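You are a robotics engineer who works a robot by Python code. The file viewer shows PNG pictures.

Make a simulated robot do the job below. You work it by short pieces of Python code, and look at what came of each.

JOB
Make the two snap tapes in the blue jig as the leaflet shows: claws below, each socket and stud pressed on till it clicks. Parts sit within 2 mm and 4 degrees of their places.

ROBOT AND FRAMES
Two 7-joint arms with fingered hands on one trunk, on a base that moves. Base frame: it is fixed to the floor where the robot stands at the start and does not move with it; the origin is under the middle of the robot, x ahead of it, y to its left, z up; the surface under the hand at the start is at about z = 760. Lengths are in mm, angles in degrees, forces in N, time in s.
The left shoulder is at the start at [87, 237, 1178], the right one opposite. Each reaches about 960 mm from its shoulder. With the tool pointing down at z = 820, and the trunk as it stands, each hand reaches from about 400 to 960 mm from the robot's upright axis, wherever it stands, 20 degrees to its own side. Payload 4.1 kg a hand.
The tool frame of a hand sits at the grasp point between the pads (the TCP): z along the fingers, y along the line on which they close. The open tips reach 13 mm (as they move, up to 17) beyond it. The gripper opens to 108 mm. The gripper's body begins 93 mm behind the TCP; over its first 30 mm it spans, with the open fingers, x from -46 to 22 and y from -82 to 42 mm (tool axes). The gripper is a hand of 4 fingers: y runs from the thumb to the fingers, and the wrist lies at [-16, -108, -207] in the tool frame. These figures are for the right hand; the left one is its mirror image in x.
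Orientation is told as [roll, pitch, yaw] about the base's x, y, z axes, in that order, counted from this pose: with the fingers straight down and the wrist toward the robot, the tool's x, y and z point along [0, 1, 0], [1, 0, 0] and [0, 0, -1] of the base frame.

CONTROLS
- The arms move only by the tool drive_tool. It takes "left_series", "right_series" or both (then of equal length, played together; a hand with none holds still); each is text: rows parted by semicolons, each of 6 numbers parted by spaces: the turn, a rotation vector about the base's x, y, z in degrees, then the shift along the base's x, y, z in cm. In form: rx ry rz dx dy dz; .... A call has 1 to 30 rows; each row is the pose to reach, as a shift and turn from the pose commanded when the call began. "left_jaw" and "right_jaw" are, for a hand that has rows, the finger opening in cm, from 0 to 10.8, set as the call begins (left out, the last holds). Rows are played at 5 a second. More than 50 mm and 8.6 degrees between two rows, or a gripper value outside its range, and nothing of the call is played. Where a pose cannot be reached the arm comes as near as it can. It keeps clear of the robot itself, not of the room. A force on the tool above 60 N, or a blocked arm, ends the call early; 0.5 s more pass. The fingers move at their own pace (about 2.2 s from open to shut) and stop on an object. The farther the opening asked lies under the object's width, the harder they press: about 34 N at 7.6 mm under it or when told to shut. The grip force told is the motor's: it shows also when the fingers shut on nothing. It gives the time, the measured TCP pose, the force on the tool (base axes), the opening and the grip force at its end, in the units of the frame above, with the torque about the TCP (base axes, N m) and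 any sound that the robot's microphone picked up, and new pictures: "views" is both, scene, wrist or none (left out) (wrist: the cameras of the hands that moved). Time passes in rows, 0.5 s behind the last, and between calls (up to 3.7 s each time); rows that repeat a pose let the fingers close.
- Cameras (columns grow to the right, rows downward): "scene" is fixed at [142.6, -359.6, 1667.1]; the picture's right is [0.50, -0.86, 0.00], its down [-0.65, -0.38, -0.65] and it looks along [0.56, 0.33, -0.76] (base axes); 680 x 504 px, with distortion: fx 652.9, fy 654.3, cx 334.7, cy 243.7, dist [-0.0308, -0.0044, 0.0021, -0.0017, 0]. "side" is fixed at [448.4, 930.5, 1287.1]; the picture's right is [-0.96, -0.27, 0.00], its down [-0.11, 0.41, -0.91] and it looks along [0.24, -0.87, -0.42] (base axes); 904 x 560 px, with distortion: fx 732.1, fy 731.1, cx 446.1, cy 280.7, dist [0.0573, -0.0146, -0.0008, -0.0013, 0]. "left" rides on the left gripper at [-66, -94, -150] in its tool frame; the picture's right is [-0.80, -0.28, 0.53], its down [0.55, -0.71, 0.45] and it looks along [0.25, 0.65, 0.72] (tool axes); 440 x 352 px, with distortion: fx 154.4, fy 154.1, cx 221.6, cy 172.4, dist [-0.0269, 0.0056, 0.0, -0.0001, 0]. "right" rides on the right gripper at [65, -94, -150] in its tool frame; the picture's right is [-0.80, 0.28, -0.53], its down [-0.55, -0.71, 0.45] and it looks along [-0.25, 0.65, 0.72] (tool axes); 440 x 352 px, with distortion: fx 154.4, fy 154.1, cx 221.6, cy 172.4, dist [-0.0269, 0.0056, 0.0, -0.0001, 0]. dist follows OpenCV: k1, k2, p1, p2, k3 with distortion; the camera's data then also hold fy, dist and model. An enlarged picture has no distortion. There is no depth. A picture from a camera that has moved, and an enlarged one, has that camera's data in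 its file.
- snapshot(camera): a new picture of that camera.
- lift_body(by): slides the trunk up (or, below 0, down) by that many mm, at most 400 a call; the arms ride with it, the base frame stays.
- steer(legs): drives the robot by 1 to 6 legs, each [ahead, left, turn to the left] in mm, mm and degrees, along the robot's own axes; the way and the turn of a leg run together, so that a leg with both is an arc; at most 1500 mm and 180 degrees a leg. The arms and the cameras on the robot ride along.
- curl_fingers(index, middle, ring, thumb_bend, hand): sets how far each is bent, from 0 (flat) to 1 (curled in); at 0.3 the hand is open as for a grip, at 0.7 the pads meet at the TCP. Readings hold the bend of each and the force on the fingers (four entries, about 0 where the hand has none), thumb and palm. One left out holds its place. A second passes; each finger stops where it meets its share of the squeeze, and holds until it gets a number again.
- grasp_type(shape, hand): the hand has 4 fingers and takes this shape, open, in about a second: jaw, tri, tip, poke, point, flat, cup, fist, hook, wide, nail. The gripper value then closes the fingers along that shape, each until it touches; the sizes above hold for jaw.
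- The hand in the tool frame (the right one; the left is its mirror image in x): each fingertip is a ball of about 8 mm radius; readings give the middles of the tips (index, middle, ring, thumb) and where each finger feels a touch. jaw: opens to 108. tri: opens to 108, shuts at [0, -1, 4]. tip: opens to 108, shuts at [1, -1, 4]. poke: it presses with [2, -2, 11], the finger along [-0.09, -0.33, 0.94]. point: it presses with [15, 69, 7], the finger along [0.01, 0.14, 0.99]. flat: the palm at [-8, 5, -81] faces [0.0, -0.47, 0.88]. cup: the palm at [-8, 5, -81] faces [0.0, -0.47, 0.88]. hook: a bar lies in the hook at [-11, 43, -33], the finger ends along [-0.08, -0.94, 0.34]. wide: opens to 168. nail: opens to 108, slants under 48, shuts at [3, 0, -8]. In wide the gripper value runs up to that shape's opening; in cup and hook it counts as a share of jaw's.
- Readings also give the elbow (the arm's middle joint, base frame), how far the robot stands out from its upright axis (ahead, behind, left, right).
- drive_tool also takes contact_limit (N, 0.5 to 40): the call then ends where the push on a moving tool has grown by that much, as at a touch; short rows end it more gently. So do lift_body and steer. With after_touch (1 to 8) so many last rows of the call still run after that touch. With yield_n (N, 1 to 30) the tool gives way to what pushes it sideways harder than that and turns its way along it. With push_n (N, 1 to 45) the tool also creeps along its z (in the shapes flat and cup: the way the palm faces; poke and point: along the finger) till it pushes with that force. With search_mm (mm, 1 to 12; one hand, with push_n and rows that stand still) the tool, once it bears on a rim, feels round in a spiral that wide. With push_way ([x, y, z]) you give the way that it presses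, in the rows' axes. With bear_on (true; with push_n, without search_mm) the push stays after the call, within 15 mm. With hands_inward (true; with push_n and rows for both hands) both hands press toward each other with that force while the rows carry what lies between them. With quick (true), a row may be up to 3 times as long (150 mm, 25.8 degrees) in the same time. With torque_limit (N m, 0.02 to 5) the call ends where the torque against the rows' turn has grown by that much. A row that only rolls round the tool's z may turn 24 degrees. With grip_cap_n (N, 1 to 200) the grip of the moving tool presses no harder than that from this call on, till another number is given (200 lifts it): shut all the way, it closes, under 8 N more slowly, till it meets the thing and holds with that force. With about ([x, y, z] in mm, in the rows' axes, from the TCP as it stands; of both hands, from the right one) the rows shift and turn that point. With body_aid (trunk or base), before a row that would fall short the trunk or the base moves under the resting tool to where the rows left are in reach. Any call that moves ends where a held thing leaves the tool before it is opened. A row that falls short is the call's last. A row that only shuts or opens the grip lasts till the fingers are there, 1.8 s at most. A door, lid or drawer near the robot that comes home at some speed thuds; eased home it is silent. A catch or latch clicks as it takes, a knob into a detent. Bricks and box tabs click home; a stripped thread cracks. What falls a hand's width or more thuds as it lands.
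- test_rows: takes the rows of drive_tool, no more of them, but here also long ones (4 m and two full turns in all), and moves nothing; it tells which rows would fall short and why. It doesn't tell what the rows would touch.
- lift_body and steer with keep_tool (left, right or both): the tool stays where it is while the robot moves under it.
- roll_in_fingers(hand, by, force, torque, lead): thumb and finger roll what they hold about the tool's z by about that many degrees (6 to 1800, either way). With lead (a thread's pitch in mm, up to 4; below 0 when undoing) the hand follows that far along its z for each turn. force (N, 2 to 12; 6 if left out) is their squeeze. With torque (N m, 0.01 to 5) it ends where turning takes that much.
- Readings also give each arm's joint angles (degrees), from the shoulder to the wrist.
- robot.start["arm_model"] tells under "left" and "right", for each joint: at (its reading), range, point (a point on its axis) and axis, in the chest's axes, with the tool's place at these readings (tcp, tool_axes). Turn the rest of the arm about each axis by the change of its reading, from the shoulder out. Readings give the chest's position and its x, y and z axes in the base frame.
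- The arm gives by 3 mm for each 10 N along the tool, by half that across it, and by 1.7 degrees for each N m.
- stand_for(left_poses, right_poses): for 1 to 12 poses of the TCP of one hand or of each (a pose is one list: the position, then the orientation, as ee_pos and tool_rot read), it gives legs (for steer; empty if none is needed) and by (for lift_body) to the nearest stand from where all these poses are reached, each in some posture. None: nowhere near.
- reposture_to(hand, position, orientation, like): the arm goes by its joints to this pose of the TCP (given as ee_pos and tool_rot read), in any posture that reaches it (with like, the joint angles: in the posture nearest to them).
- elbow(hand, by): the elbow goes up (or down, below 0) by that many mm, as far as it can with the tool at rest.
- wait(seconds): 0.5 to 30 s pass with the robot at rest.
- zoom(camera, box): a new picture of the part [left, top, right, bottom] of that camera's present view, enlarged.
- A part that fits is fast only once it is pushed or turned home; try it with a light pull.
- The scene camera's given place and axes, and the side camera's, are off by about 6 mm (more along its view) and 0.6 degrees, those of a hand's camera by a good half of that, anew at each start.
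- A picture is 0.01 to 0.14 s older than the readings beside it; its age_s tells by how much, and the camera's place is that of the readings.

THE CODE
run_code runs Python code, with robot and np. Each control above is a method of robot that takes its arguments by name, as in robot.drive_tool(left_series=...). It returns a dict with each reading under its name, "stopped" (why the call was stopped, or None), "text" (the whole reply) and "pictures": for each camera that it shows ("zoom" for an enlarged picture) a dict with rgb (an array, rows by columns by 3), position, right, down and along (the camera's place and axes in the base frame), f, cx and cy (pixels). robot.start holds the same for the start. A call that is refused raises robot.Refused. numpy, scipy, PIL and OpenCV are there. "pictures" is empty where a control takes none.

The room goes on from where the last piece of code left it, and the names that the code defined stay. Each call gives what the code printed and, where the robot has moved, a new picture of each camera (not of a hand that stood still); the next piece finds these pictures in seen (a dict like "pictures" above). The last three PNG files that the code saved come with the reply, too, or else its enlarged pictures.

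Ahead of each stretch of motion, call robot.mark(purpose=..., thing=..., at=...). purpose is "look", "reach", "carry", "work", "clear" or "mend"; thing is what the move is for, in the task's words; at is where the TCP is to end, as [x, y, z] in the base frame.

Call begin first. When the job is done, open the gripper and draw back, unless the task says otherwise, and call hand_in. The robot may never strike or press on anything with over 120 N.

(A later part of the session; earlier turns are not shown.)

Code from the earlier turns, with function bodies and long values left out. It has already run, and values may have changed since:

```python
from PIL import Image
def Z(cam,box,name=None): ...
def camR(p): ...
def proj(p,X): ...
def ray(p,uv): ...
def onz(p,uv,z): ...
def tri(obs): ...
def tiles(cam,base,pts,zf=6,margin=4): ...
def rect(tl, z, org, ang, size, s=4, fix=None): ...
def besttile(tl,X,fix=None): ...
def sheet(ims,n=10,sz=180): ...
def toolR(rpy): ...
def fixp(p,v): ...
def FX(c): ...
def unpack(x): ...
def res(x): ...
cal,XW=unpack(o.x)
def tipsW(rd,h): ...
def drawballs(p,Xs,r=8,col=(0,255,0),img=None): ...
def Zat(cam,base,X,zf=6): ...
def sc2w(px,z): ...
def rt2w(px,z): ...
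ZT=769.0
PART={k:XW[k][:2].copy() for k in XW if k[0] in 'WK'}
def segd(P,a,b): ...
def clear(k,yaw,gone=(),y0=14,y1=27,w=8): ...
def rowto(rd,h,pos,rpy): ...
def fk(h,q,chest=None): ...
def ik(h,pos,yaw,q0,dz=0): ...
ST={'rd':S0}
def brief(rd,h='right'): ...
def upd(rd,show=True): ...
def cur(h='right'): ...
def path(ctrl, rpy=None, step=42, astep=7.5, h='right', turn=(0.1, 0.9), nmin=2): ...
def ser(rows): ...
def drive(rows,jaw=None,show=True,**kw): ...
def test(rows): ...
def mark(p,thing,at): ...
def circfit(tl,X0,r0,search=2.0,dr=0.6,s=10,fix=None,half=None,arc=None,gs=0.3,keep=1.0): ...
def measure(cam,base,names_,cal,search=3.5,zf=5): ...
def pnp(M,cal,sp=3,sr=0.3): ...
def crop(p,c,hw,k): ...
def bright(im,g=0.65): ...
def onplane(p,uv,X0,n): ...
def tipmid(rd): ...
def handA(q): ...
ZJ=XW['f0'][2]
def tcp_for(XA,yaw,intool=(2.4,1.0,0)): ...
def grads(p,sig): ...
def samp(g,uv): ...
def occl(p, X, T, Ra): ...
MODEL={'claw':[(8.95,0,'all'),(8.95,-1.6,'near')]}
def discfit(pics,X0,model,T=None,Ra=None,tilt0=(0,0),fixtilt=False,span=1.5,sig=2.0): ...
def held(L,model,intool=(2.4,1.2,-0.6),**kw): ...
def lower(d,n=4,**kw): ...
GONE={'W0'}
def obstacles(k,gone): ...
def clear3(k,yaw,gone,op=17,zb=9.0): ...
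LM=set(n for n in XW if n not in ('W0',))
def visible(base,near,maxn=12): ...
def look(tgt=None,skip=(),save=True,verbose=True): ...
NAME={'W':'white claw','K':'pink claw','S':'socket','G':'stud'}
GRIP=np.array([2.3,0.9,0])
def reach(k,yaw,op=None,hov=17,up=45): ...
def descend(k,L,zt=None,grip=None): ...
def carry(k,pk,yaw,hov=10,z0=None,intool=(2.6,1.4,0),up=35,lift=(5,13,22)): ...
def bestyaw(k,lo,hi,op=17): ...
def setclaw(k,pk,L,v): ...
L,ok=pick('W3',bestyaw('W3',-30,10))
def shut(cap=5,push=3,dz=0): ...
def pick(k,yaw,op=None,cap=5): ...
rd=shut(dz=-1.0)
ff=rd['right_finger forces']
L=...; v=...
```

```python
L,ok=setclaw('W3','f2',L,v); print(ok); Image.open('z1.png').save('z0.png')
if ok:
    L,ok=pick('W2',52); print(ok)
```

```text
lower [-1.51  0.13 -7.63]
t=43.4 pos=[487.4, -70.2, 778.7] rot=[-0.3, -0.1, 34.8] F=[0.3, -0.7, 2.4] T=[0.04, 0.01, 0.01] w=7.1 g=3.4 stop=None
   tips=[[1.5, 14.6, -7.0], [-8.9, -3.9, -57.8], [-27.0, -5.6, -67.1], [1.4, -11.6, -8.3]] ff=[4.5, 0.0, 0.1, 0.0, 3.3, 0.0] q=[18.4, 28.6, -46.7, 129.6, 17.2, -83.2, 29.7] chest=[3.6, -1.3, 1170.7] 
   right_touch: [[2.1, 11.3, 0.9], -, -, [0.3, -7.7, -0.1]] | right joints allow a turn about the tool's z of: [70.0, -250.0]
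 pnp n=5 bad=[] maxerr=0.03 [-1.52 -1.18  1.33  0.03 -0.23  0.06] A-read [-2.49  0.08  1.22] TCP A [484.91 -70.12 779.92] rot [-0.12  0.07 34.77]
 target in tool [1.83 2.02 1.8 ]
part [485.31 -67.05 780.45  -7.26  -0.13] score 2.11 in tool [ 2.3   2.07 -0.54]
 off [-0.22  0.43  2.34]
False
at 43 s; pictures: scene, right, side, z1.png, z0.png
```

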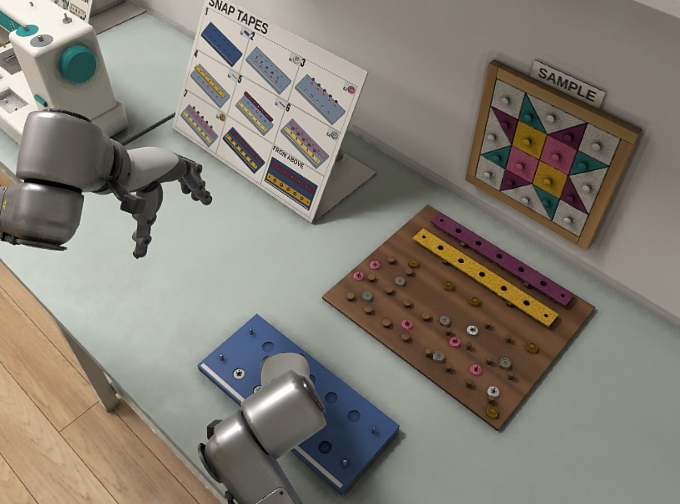

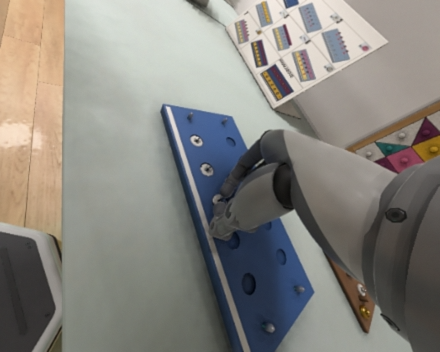

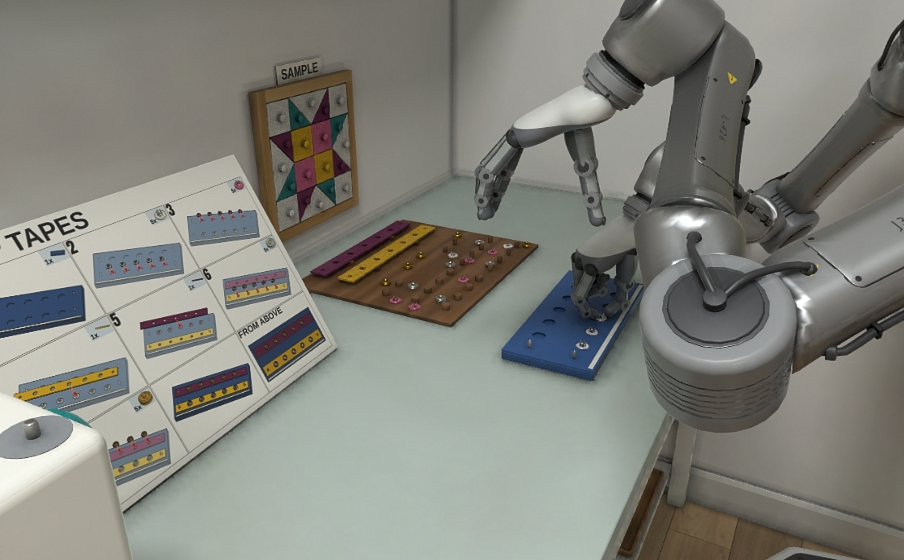

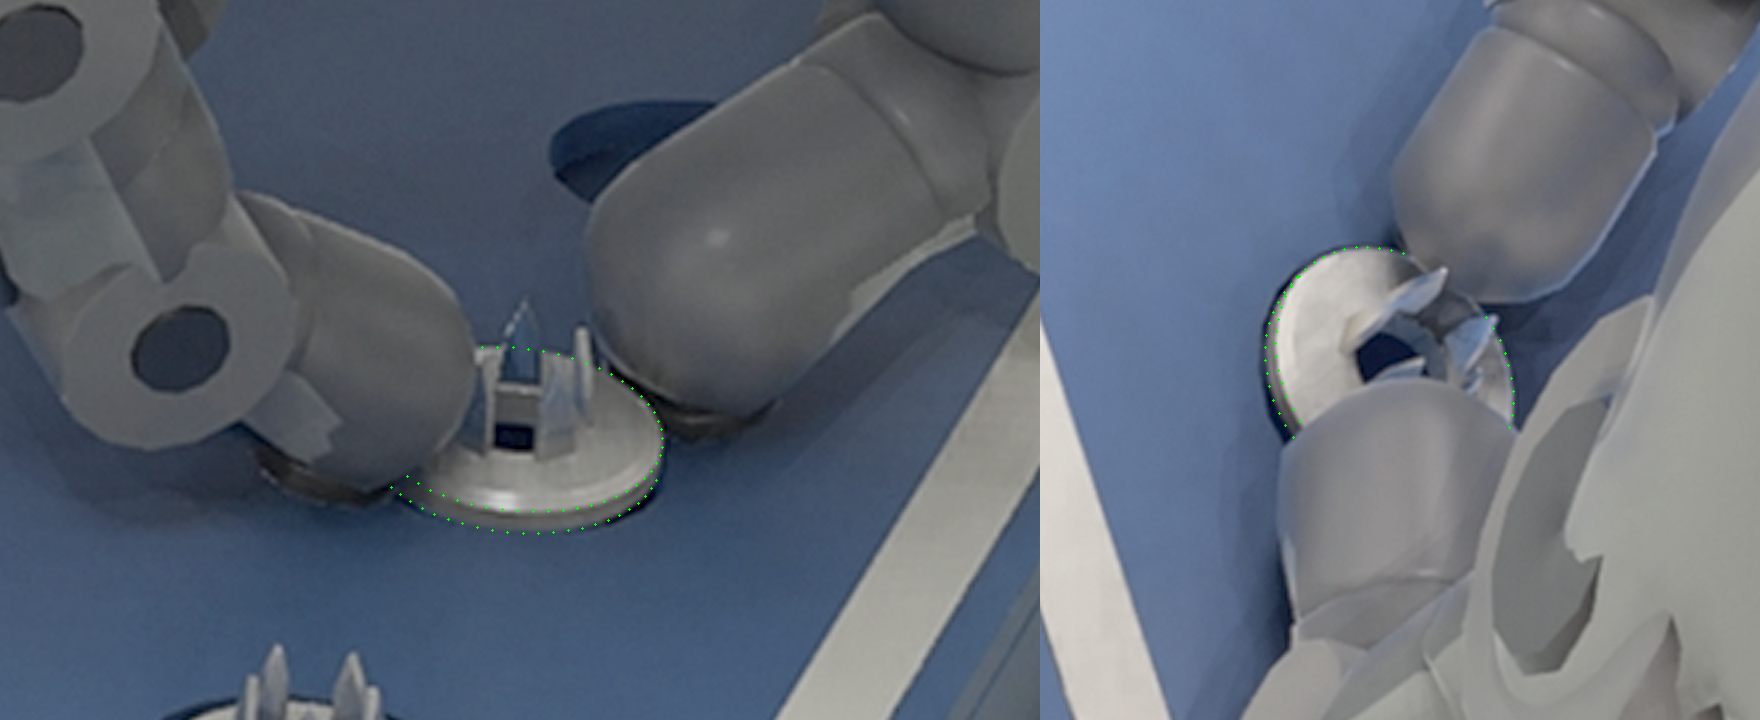

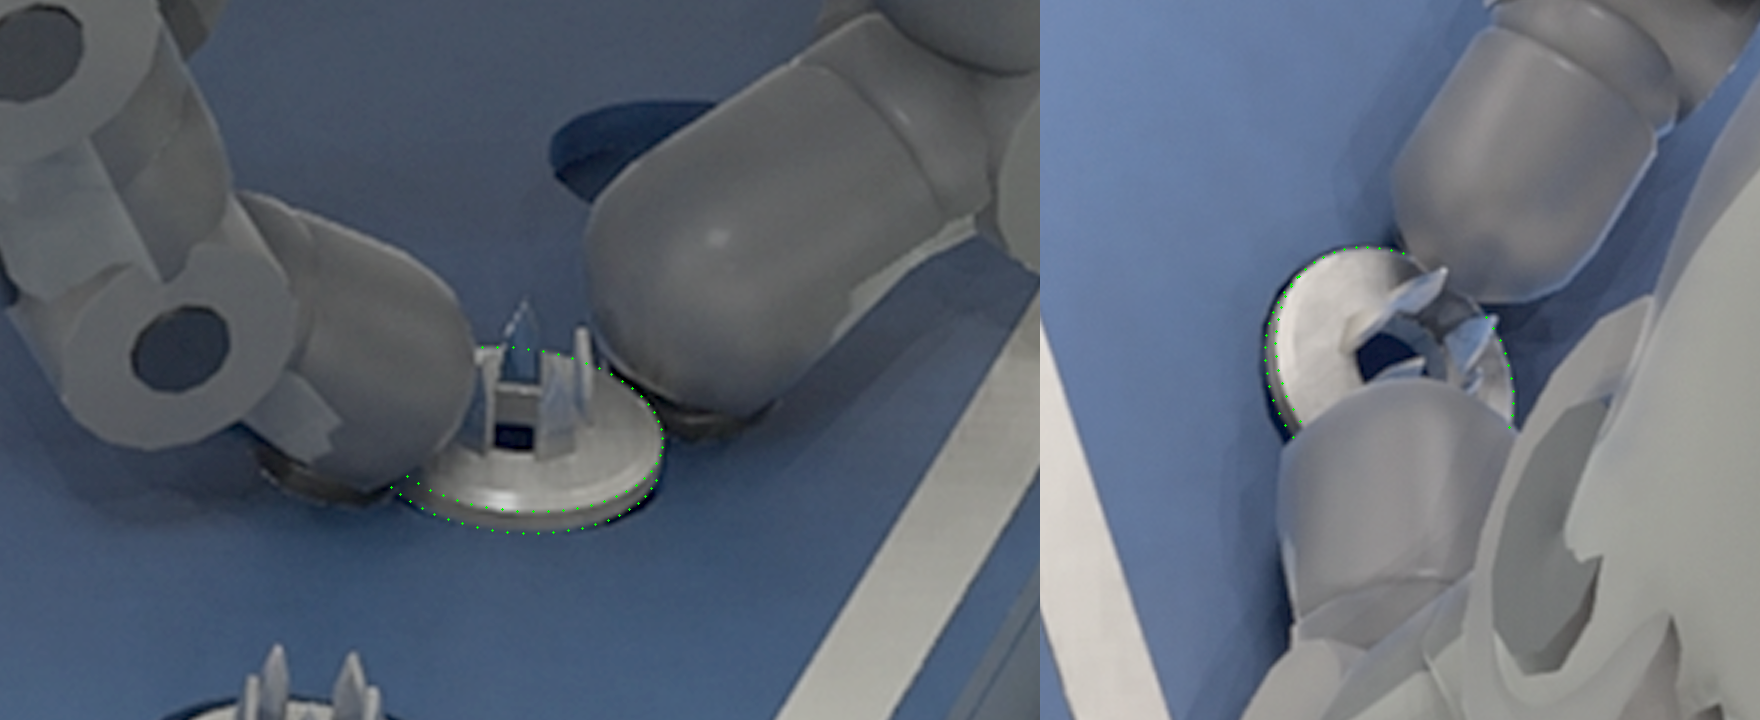

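```python
def release(k,pk,dz=0):
    mark('clear',NAME[k[0]],cur()[0]); drive([[0,0,0,0,0,dz/10]],jaw=17)
    L=look(XW[pk],skip=[pk]); v=held(L,MODEL['claw'][:1],L['Ra'].T@(XW[pk]-[0,0,.8]-L['pa']),span=0.7); e=v[:3]-XW[pk]; print(' seated',e,v[3:])
    return L,(abs(e[2]+0.8)<0.5 and np.hypot(*v[3:])<3)
def setclaw(k,pk,L,v):
    it=L['Ra'].T@(v[:3]-L['pa'])
    d=XW[pk]-v[:3]+[0.2,0.45,0]; d[2]=(ZJ+0.4)-L['pa'][2]; print(' lower',d)
    lower(d,n=4,contact_limit=4)
    L=look(XW[pk],skip=[pk]); v=held(L,MODEL['claw'],it,tilt0=v[3:],span=0.7); e=v[:3]-XW[pk]; print(' off',e)
    if np.hypot(e[0],e[1])<0.7 and e[2]<2.6: return release(k,pk,min(0,ZJ+1.0-L['pa'][2]))
    return L,False
L,ok=release('W3','f2',-0.8); print(ok); Image.open('z1.png').save('z0.png')
if ok:
    L,ok=pick('W2',52); print(ok)
```

```text
t=44.6 pos=[487.3, -70.7, 778.6] rot=[-0.2, -0.1, 34.8] F=[-0.4, -0.2, 2.0] T=[0.03, 0.01, 0.02] w=18.1 g=0.0 stop=None
   tips=[[2.1, 18.6, -6.3], [-8.9, -3.9, -57.8], [-27.0, -5.6, -67.1], [0.9, -16.9, -7.4]] ff=[2.3, 0.1, 0.0, 0.0, 0.0, 0.0] q=[18.3, 28.7, -46.6, 129.6, 17.2, -83.1, 29.6] chest=[3.4, -1.3, 1170.7] 
   right_touch: [[4.7, 17.3, 2.6], -, -, -] | right joints allow a turn about the tool's z of: [70.0, -250.0]
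 pnp n=5 bad=[] maxerr=0.03 [-1.04 -0.74  2.22  0.02 -0.13  0.12] A-read [-2.02 -0.23  0.59] TCP A [485.28 -70.93 779.19] rot [-0.1   0.03 34.79]
 target in tool [2.69 2.17 1.07]
part [485.39 -68.14 777.38  -1.08  -0.25] score 1.88 in tool [2.23 1.68 1.8 ]
 seated [-0.14 -0.66 -0.73] [-1.08 -0.25]
True
test: every row is in reach
t=47.6 pos=[767.7, -264.2, 783.4] rot=[0.5, 0.1, 52.2] F=[-0.7, -0.5, -0.7] T=[0.0, -0.02, -0.02] w=18.3 g=0.0 stop=None
   tips=[[1.6, 16.7, -7.2], [-9.0, -4.1, -50.4], [-27.0, -7.7, -59.5], [1.4, -17.4, -8.9]] ff=[0.0, 0.1, 0.0, 0.1, 0.1, 0.0] q=[47.1, 36.9, -31.7, 69.0, 71.6, -65.1, -31.5] chest=[6.4, -0.5, 1170.2] 
   right joints allow a turn about the tool's z of: [150.0, -30.0]
 pnp n=12 bad=[] maxerr=0.16 [-1.9  -2.59  1.15  0.06 -0.31  0.09] A-read [-2.45  1.3   1.46] TCP A [ 765.25 -262.9   784.86] rot [ 0.6   0.29 52.04]
 target in tool [ 1.96  0.42 15.88]
 descend [ -0.2   -0.55 -16.56]
t=49.1 pos=[768.2, -266.4, 768.2] rot=[0.3, 0.1, 52.1] F=[0.9, -0.4, 3.0] T=[0.05, 0.0, 0.0] w=18.6 g=0.0 stop=None
   tips=[[2.0, 16.6, -7.5], [-9.0, -4.1, -50.4], [-27.0, -7.7, -59.5], [1.4, -17.4, -8.9]] ff=[2.6, 0.1, 0.1, 0.0, 0.0, 0.0] q=[46.5, 36.1, -31.9, 67.5, 71.4, -63.8, -32.9] chest=[6.0, -0.4, 1170.3] 
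   right_touch: [[5.9, 13.9, 1.8], -, -, -] | right joints allow a turn about the tool's z of: [150.0, -30.0]
 pnp n=11 bad=[] maxerr=0.16 [-2.23 -1.74  1.38 -0.02 -0.15  0.07] A-read [-3.19  1.9   1.47] TCP A [ 765.01 -264.5   769.67] rot [ 0.32  0.21 51.91]
 target in tool [2.92 1.75 0.68]
t=51.0 pos=[768.3, -266.2, 768.1] rot=[0.2, 0.0, 52.0] F=[0.3, 1.1, 2.7] T=[0.03, -0.01, 0.03] w=11.8 g=5.1 stop=None
   tips=[[2.6, 13.6, -7.6], [-8.8, -2.8, -61.4], [-27.3, -5.4, -68.9], [0.5, -14.1, -8.8]] ff=[5.5, 0.0, 0.1, 0.0, 3.8, 0.1] q=[46.5, 36.1, -31.9, 67.5, 71.3, -63.8, -32.8] chest=[5.9, -0.4, 1170.2] 
   left_mean force: [-0.48, -0.03, -0.01] | right_mean force: [0.78, 0.22, 2.74] | right_touch: [[1.2, 9.4, -1.9], -, -, [1.6, -7.9, -0.8]] | right joints allow a turn about the tool's z of: [150.0, -30.0]
 pnp n=10 bad=['p0'] maxerr=0.11 [-2.07 -1.72  1.47 -0.03 -0.18  0.1 ] A-read [-3.16  1.97  1.46] TCP A [ 765.14 -264.23  769.56] rot [ 0.35  0.26 51.89]
 target in tool [2.86 1.45 0.57]
True
at 51 s; pictures: scene, right, side, z0.png, z1.png
```

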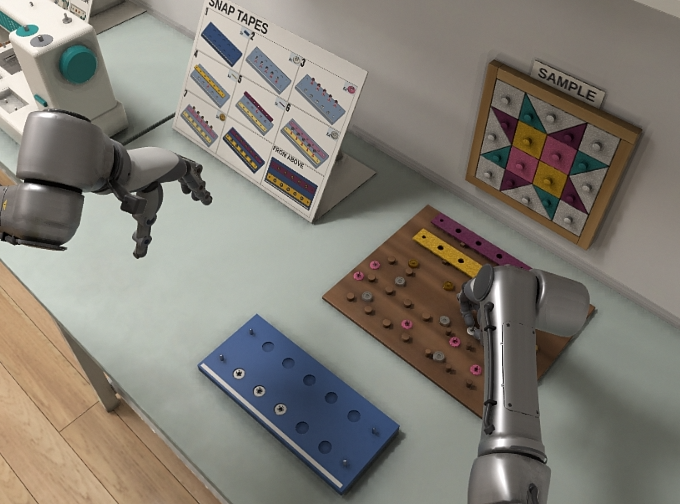

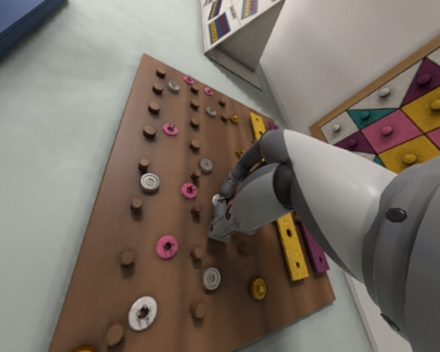

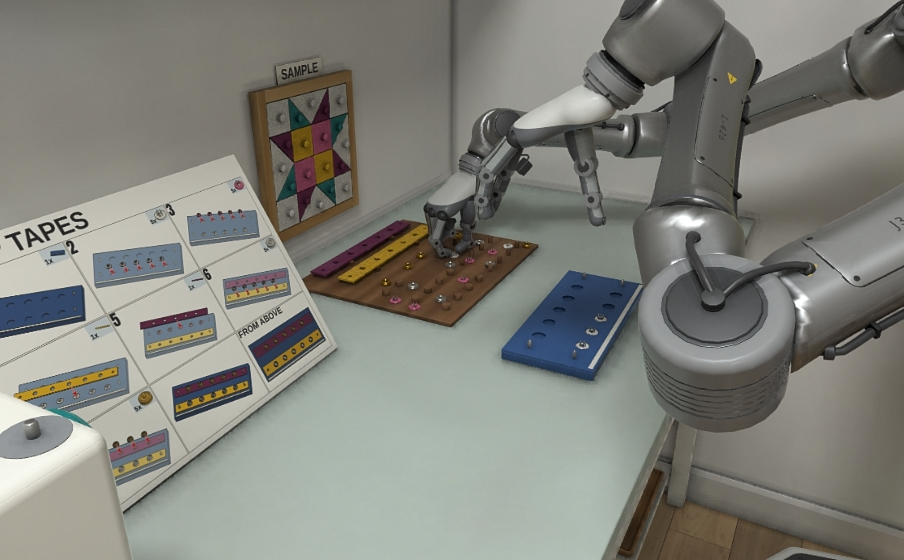

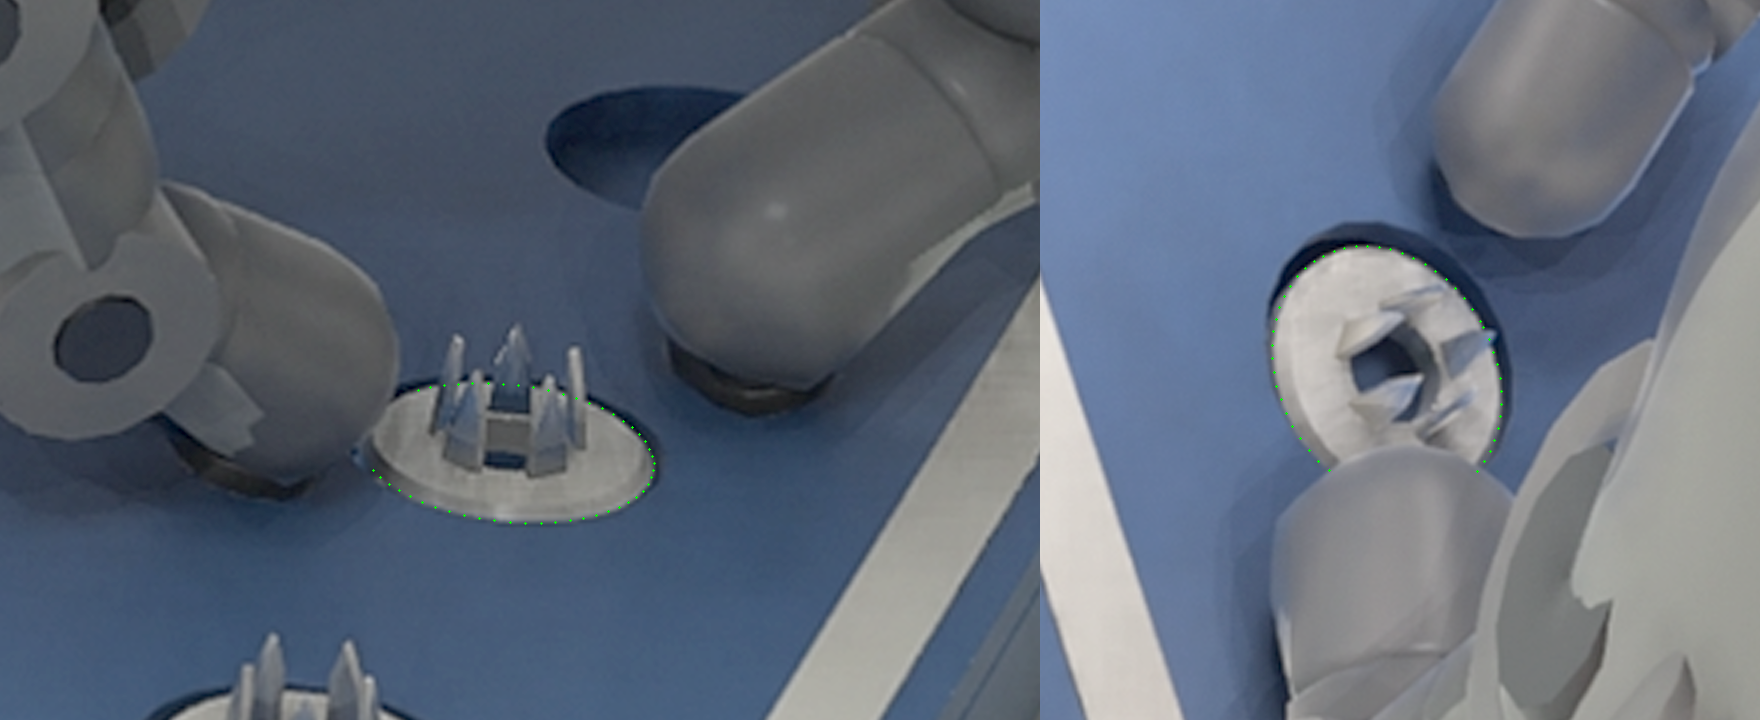

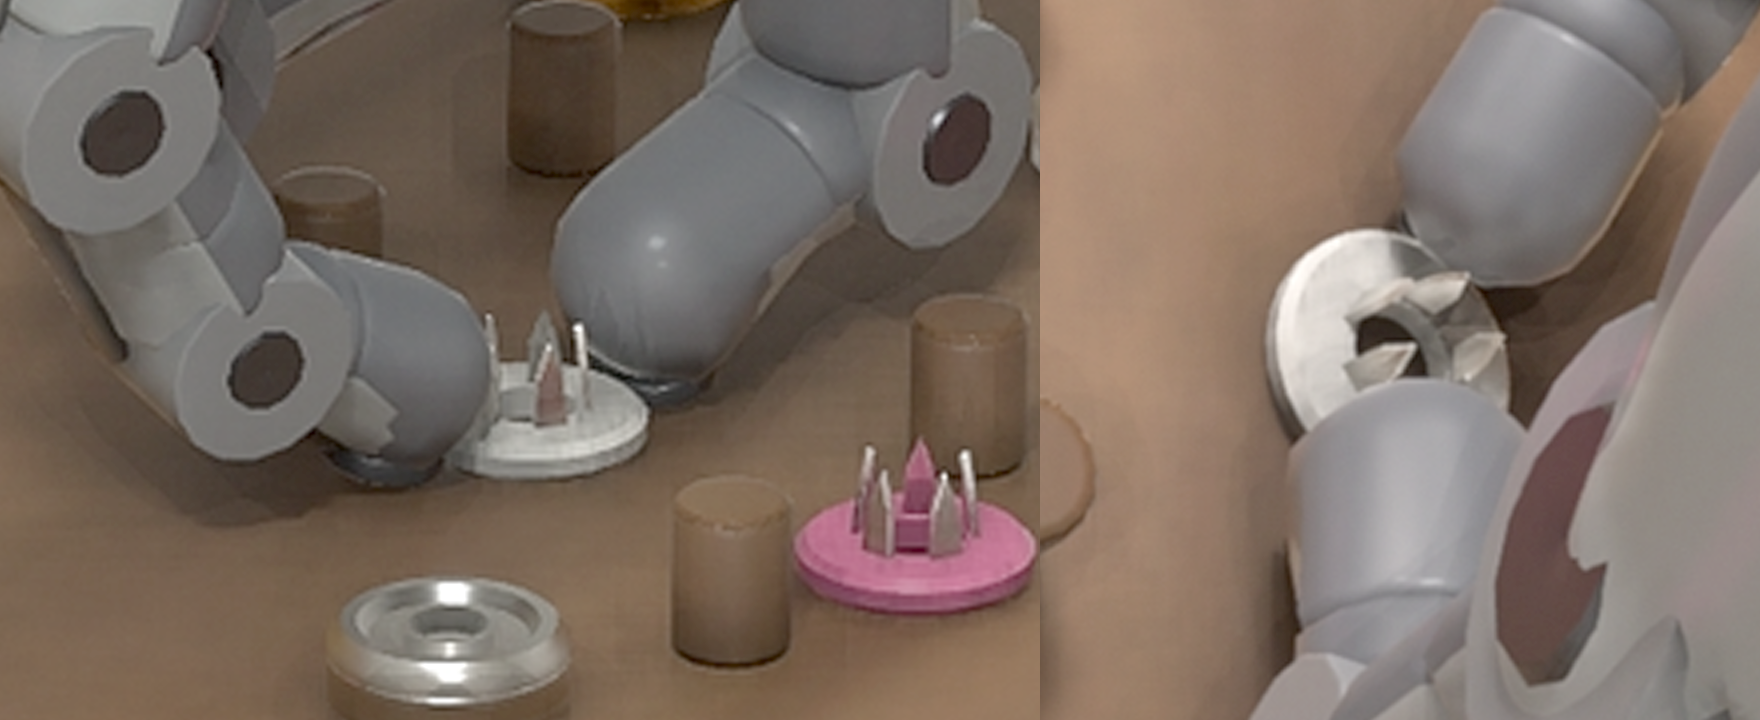

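```python
def put(k,pk,yaw):
    L=carry(k,pk,yaw,intool=(2.9,1.6,0))
    if L is None: return L,None,False
    v=held(L,MODEL['claw'],(2.9,1.6,-.5)); print(v[:3]-XW[pk]); Image.open('z1.png').save('z0.png')
    if L['n']<3 or np.hypot(*v[3:])>13 or ST['rd']['stopped']: return L,v,False
    L,ok=setclaw(k,pk,L,v); return L,v,ok
L,v,ok=put('W2','f3',40); print(ok)
print([(y,round(clear3('W4',y,GONE,16),1)) for y in list(range(-60,-38,3))+list(range(50,90,3))])
```

```text
test: every row is in reach
t=54.7 pos=[477.8, -115.0, 786.6] rot=[-0.2, 0.0, 40.0] F=[-0.3, 0.3, 0.0] T=[0.03, 0.0, -0.02] w=10.4 g=3.1 stop=None
   tips=[[2.0, 13.3, -7.6], [-8.6, -3.9, -58.9], [-26.5, -6.0, -67.0], [1.2, -13.5, -8.8]] ff=[2.1, 0.0, 0.0, 0.1, 1.9, 0.0] q=[16.7, 36.4, -42.7, 133.9, 25.6, -79.5, 24.6] chest=[4.5, -0.9, 1170.0] 
   right_touch: [[3.7, 9.9, -0.1], -, -, [0.7, -7.8, -1.0]] | right joints allow a turn about the tool's z of: [80.0, -280.0]
 pnp n=5 bad=[] maxerr=0.05 [-2.04 -1.11  1.24  0.03 -0.17  0.17] A-read [-0.99  2.05  2.43] TCP A [ 476.81 -112.95  789.03] rot [-0.17  0.19 39.87]
 target in tool [ 1.12  0.93 10.92]
part [ 475.62 -109.79  789.81   -4.72    2.49] score 1.9 in tool [ 3.19  1.11 -0.79]
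[-1.19  1.76 11.7 ]
 lower [  1.39  -1.31 -10.53]
t=55.7 pos=[479.7, -115.9, 777.6] rot=[-0.1, 0.0, 40.0] F=[0.2, -0.1, 0.9] T=[0.01, -0.01, 0.01] w=9.8 g=3.1 stop=None
   tips=[[2.9, 12.8, -7.6], [-9.0, -3.1, -58.1], [-26.8, -7.6, -67.1], [1.2, -13.5, -8.8]] ff=[3.0, 0.1, 0.1, 0.0, 2.4, 0.1] q=[15.9, 36.5, -42.9, 132.7, 25.1, -77.8, 23.8] chest=[4.4, -1.0, 1170.0] 
   right_touch: [[4.1, 9.8, 0.9], -, -, [2.9, -8.2, -0.7]] | right joints allow a turn about the tool's z of: [90.0, -280.0]
 pnp n=5 bad=[] maxerr=0.2 [-2.47 -0.47  2.02  0.09 -0.06 -0.01] A-read [-1.55  1.06  1.19] TCP A [ 478.15 -114.84  778.79] rot [-0.16  0.11 39.9 ]
 target in tool [3.39 1.09 0.67]
part [ 476.27 -111.58  780.1    -4.12    3.04] score 2.07 in tool [ 3.71  0.65 -1.33]
 off [-0.54 -0.03  2.  ]
t=57.2 pos=[479.8, -115.8, 777.9] rot=[-0.1, -0.1, 40.0] F=[1.0, -0.4, 1.4] T=[0.01, -0.01, 0.01] w=17.4 g=0.0 stop=None
   tips=[[1.9, 17.7, -7.6], [-9.0, -3.1, -58.1], [-26.8, -7.6, -67.1], [0.9, -16.2, -9.6]] ff=[1.5, 0.0, 0.0, 0.1, 0.0, 0.0] q=[15.9, 36.5, -42.9, 132.7, 25.1, -77.8, 23.8] chest=[4.3, -1.0, 1170.0] 
   left_mean force: [0.23, 0.03, 0.27] | right_mean force: [0.16, -0.21, 0.78] | right_touch: [[5.6, 14.8, 1.9], -, -, -] | right joints allow a turn about the tool's z of: [90.0, -280.0]
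 pnp n=5 bad=[] maxerr=0.21 [-2.76 -0.14  2.39  0.09 -0.1  -0.  ] A-read [-1.66  0.9   0.55] TCP A [ 478.14 -114.9   778.45] rot [-0.14  0.08 39.92]
 target in tool [3.43 1.13 0.33]
part [ 476.3  -111.8   777.47   -0.68    1.88] score 1.56 in tool [3.55 0.57 0.96]
 seated [-0.51 -0.26 -0.63] [-0.68  1.88]
True
[(-60, np.float64(0.7)), (-57, np.float64(2.2)), (-54, np.float64(3.3)), (-51, np.float64(2.5)), (-48, np.float64(1.7)), (-45, np.float64(1.0)), (-42, np.float64(0.1)), (-39, np.float64(-0.7)), (50, np.float64(1.2)), (53, np.float64(1.9)), (56, np.float64(1.4)), (59, np.float64(1.2)), (62, np.float64(1.2)), (65, np.float64(1.4)), (68, np.float64(1.9)), (71, np.float64(2.6)), (74, np.float64(3.5)), (77, np.float64(4.5)), (80, np.float64(3.4)), (83, np.float64(1.9)), (86, np.float64(0.5)), (89, np.float64(-0.8))]
at 57 s; pictures: scene, right, side, z0.png, z1.png
```

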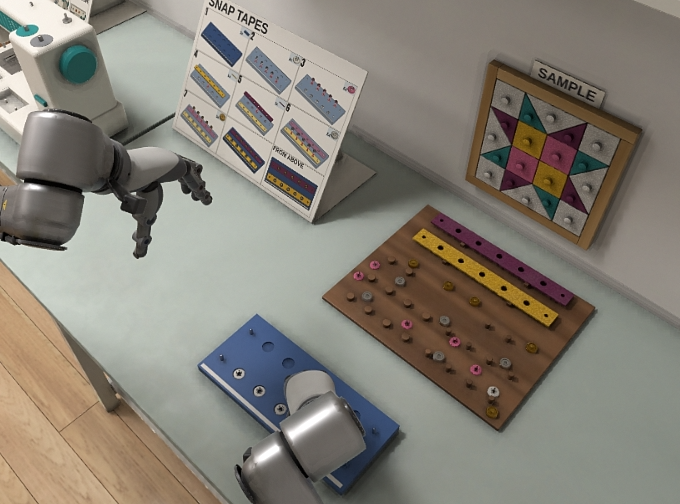

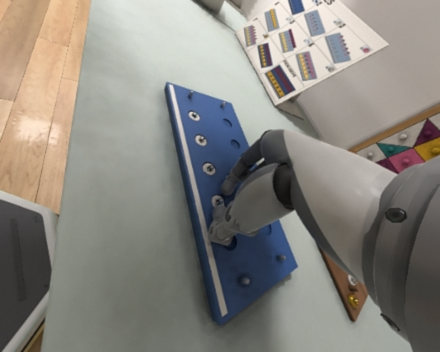

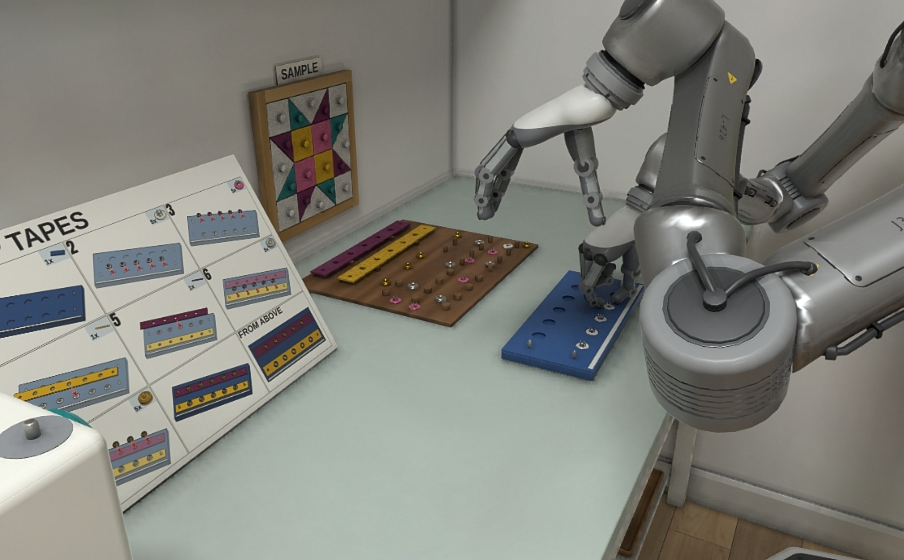

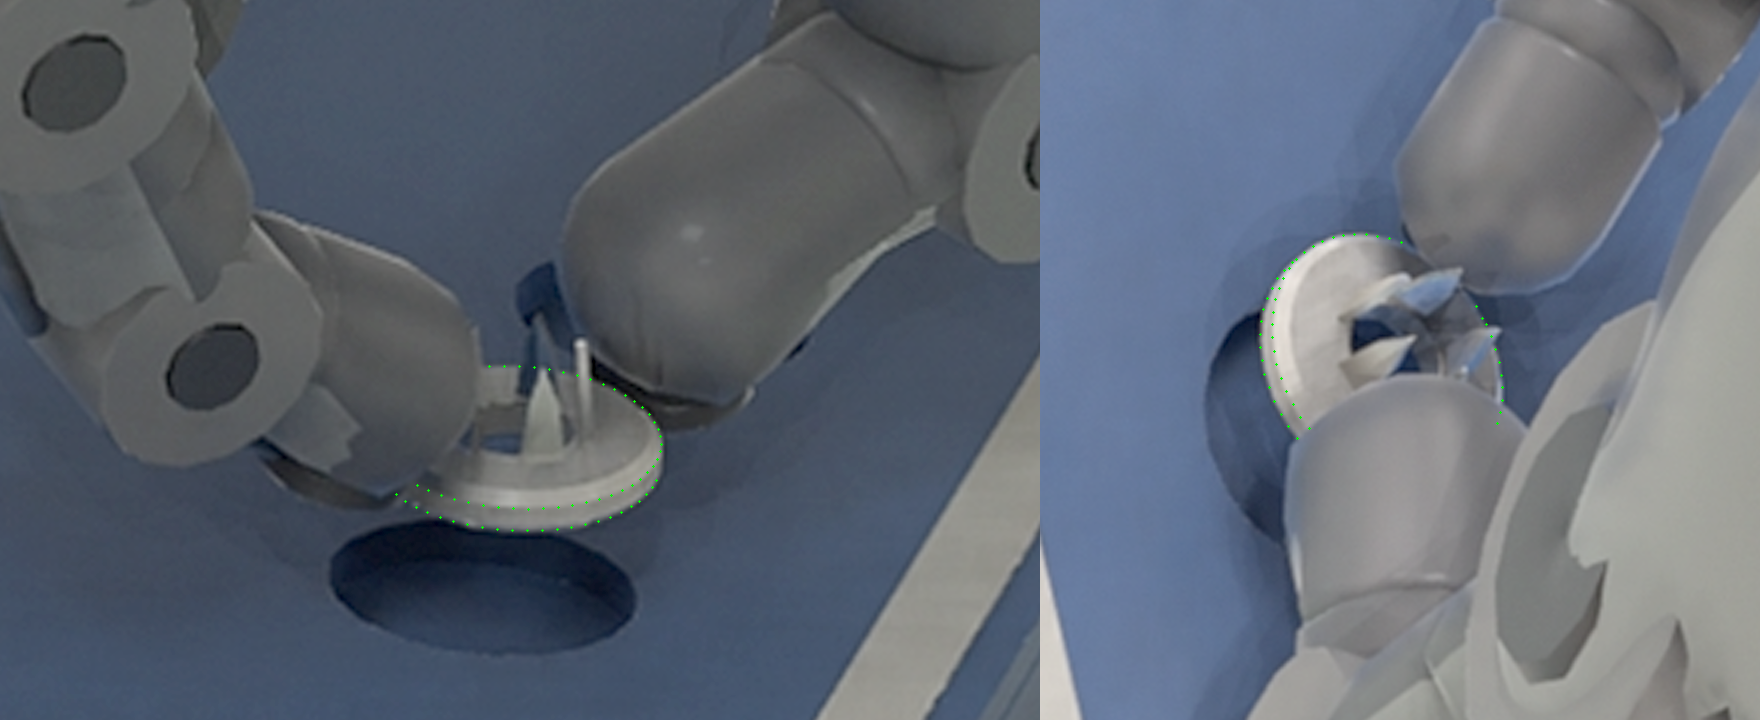

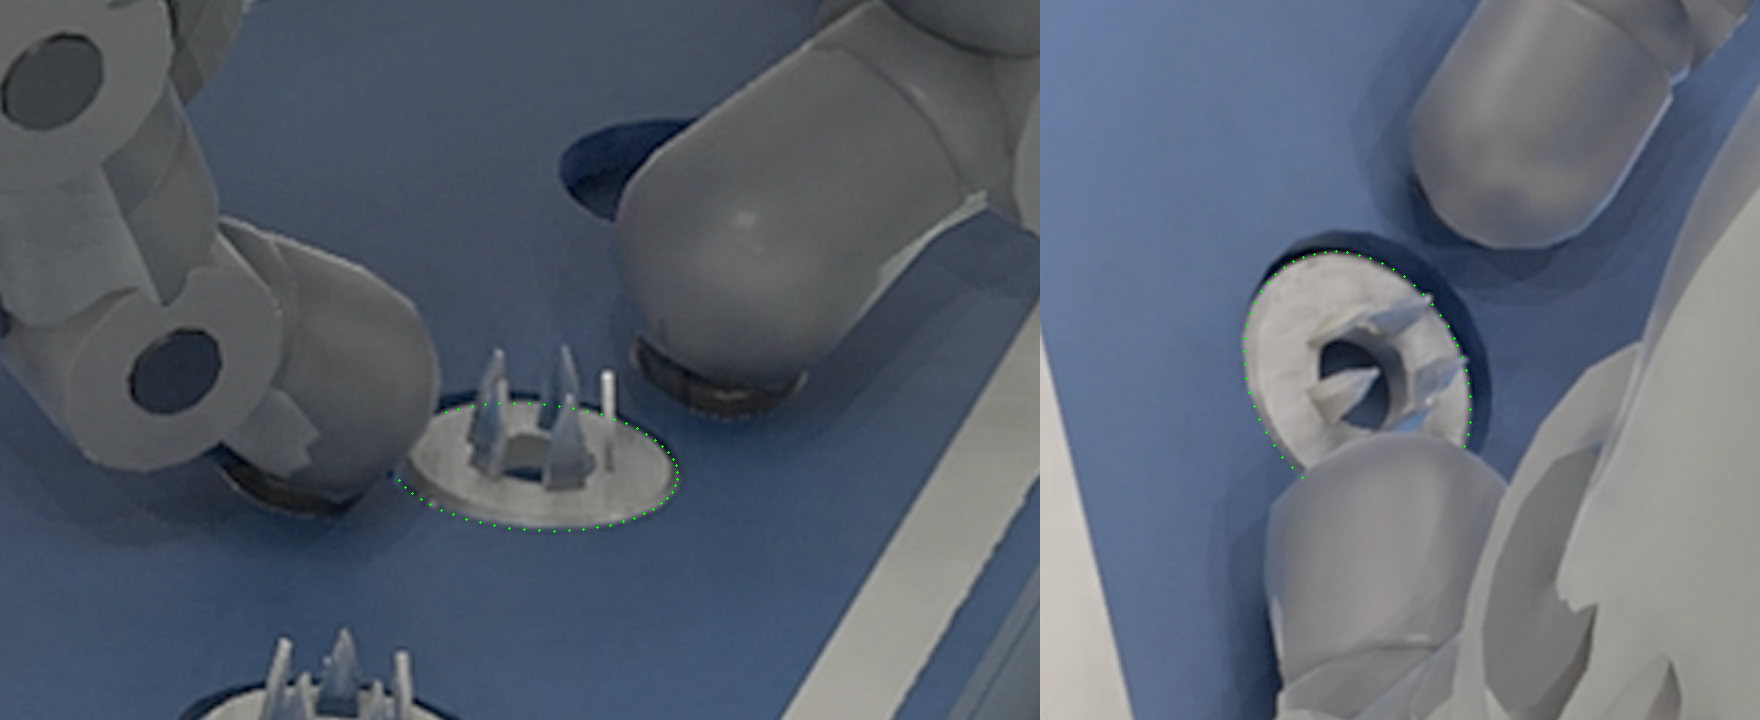

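```python
L,ok=pick('W4',76); print(ok)
```

```text
test: every row is in reach
t=60.2 pos=[680.3, -334.5, 784.2] rot=[0.1, 0.3, 76.0] F=[-0.2, -0.5, 1.4] T=[-0.02, 0.02, -0.01] w=18.0 g=0.1 stop=None
   tips=[[1.9, 16.4, -7.3], [-10.2, -3.8, -51.1], [-27.2, -7.8, -59.9], [1.4, -16.0, -9.0]] ff=[0.0, 0.1, 0.0, 0.0, 0.1, 0.1] q=[41.2, 48.6, -30.5, 77.4, 90.2, -75.5, -56.9] chest=[6.0, -1.4, 1168.3] 
   right joints allow a turn about the tool's z of: [240.0, -70.0]
 pnp n=9 bad=['f3'] maxerr=0.08 [-1.5  -2.5   1.47 -0.   -0.29  0.12] A-read [-2.46  1.4   1.5 ] TCP A [ 677.84 -333.1   785.7 ] rot [ 0.24  0.4  75.79]
 target in tool [ 2.15  0.86 16.7 ]
 descend [  0.04  -0.17 -17.4 ]
t=61.6 pos=[681.2, -334.5, 768.7] rot=[0.1, 0.2, 76.0] F=[-0.8, 0.6, 1.7] T=[-0.01, 0.01, 0.02] w=18.1 g=0.1 stop=None
   tips=[[1.9, 16.0, -7.8], [-10.2, -3.8, -51.1], [-27.2, -7.8, -59.9], [1.4, -16.0, -9.0]] ff=[1.3, 0.0, 0.0, 0.0, 0.0, 0.0] q=[40.7, 47.5, -30.9, 75.5, 89.7, -74.7, -58.5] chest=[5.7, -1.3, 1168.3] 
   right_touch: [[5.1, 13.0, 1.0], -, -, -] | right joints allow a turn about the tool's z of: [230.0, -60.0]
 pnp n=9 bad=[] maxerr=0.34 [-0.99 -1.51  2.22 -0.04 -0.18  0.07] A-read [-3.38  1.25  0.63] TCP A [ 677.82 -333.25  769.33] rot [ 0.21  0.39 75.77]
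 target in tool [2.23 0.91 0.33]
t=63.5 pos=[681.0, -334.3, 769.5] rot=[0.0, 0.2, 76.0] F=[0.4, 1.6, 2.5] T=[0.0, 0.0, 0.05] w=7.8 g=5.1 stop=None
   tips=[[2.0, 13.5, -7.3], [-8.7, -2.6, -60.9], [-26.8, -6.4, -69.0], [1.6, -13.5, -9.3]] ff=[6.9, 0.0, 0.0, 0.0, 4.5, 0.0] q=[40.7, 47.6, -30.8, 75.8, 89.7, -74.6, -58.3] chest=[5.9, -1.2, 1168.3] 
   left_mean force: [0.02, 0.0, 0.12] | right_mean force: [0.67, 0.95, 3.14] | right_touch: [[3.1, 9.8, 0.3], -, -, [3.0, -7.8, 0.2]] | right joints allow a turn about the tool's z of: [230.0, -60.0]
 pnp n=8 bad=['p6'] maxerr=0.35 [-2.28 -2.9   2.47  0.05 -0.2   0.19] A-read [-2.87  1.52  1.1 ] TCP A [ 678.13 -332.78  770.6 ] rot [ 0.13  0.37 75.77]
 target in tool [2.41 0.38 1.6 ]
True
at 64 s; pictures: scene, right, side, z1.png
```

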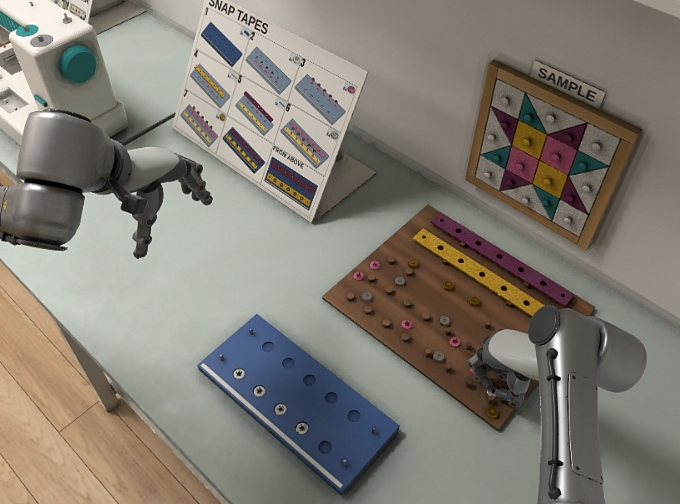

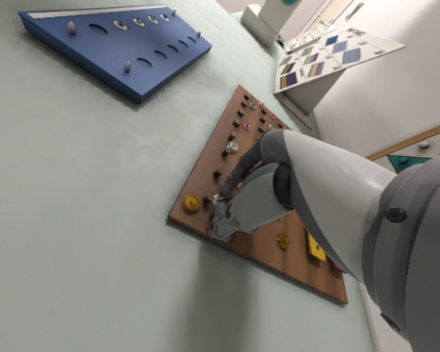

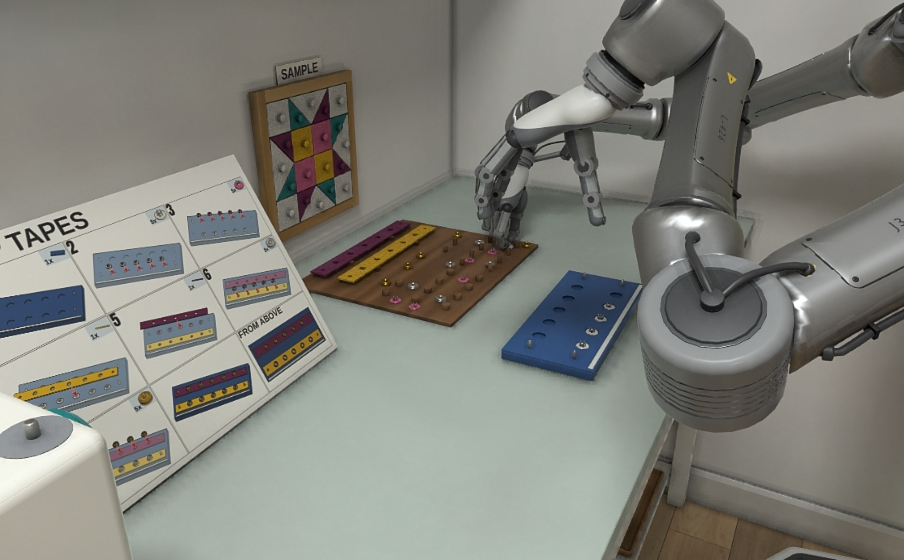

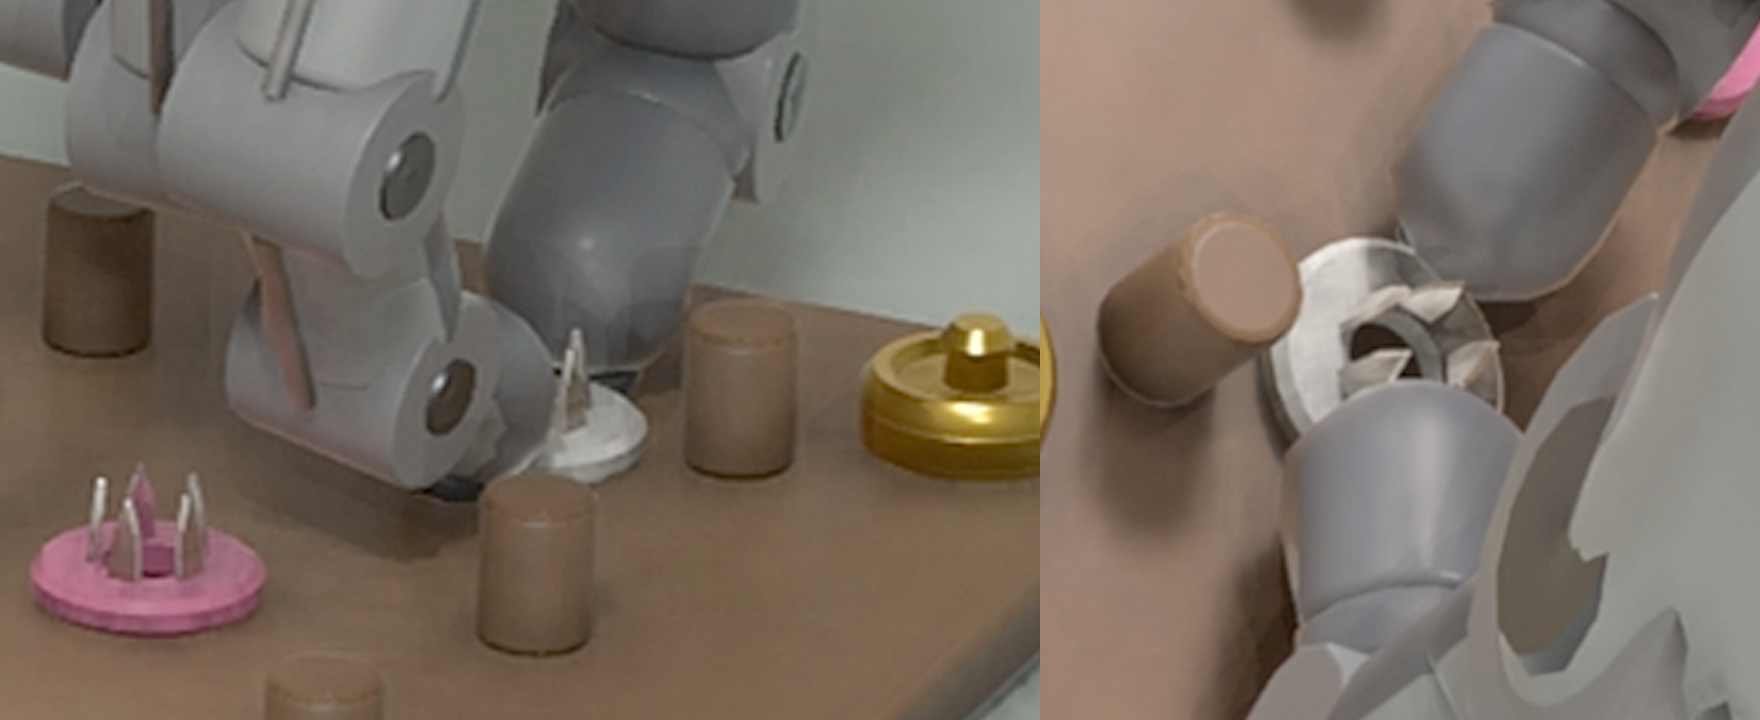

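```python
OFF=np.array([-2.1,0.9,0.8])
L,v,ok=put('W4','f4',42); print(ok)
for k,lo,hi in (('K4',60,90),('K3',-50,24),('K2',50,90),('K0',0,56),('K1',44,76)): print(k,end=''); bestyaw(k,lo,hi)
```

```text
test: every row is in reach
t=66.3 pos=[524.5, -206.7, 827.1] rot=[-0.2, -0.1, 48.3] F=[-0.7, 0.6, 0.3] T=[-0.03, 0.01, -0.02] w=0.0 g=4.3 stop=stopped in row 12 (right hand): the held thing left the tool; the commanded pose is now the measured one
   tips=[[2.2, 8.2, -6.6], [-9.2, -3.8, -51.6], [-26.9, -7.8, -60.3], [2.2, -6.0, -8.7]] ff=[0.0, 0.0, 0.0, 0.0, 0.1, 0.1] q=[20.7, 52.4, -32.0, 130.6, 51.6, -69.6, 10.8] chest=[6.0, -1.7, 1168.2] 
   right joints allow a turn about the tool's z of: [70.0, -210.0] | stopped in row 12 (right hand): the held thing left the tool; the commanded pose is now the measured one
 pnp n=10 bad=[] maxerr=0.22 [-2.53 -2.24  1.63 -0.02 -0.15  0.17] A-read [-2.34  2.18 -0.84] TCP A [ 522.16 -204.52  826.26] rot [-0.08  0.04 48.12]
 target in tool [72.99  0.35 48.05]
part [ 521.97 -206.81  824.4    21.12    9.24] score 0.32 in tool [-1.39 -1.83  1.86]
[ 53.89 -51.22  46.29]
False
K4 yaw 78 clear 12.0
K3 yaw 6 clear 3.4
K2 yaw 76 clear 9.2
K0 yaw 26 clear 5.4
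K1 yaw 60 clear 8.8
at 66 s; pictures: scene, right, side, z1.png, z0.png
```

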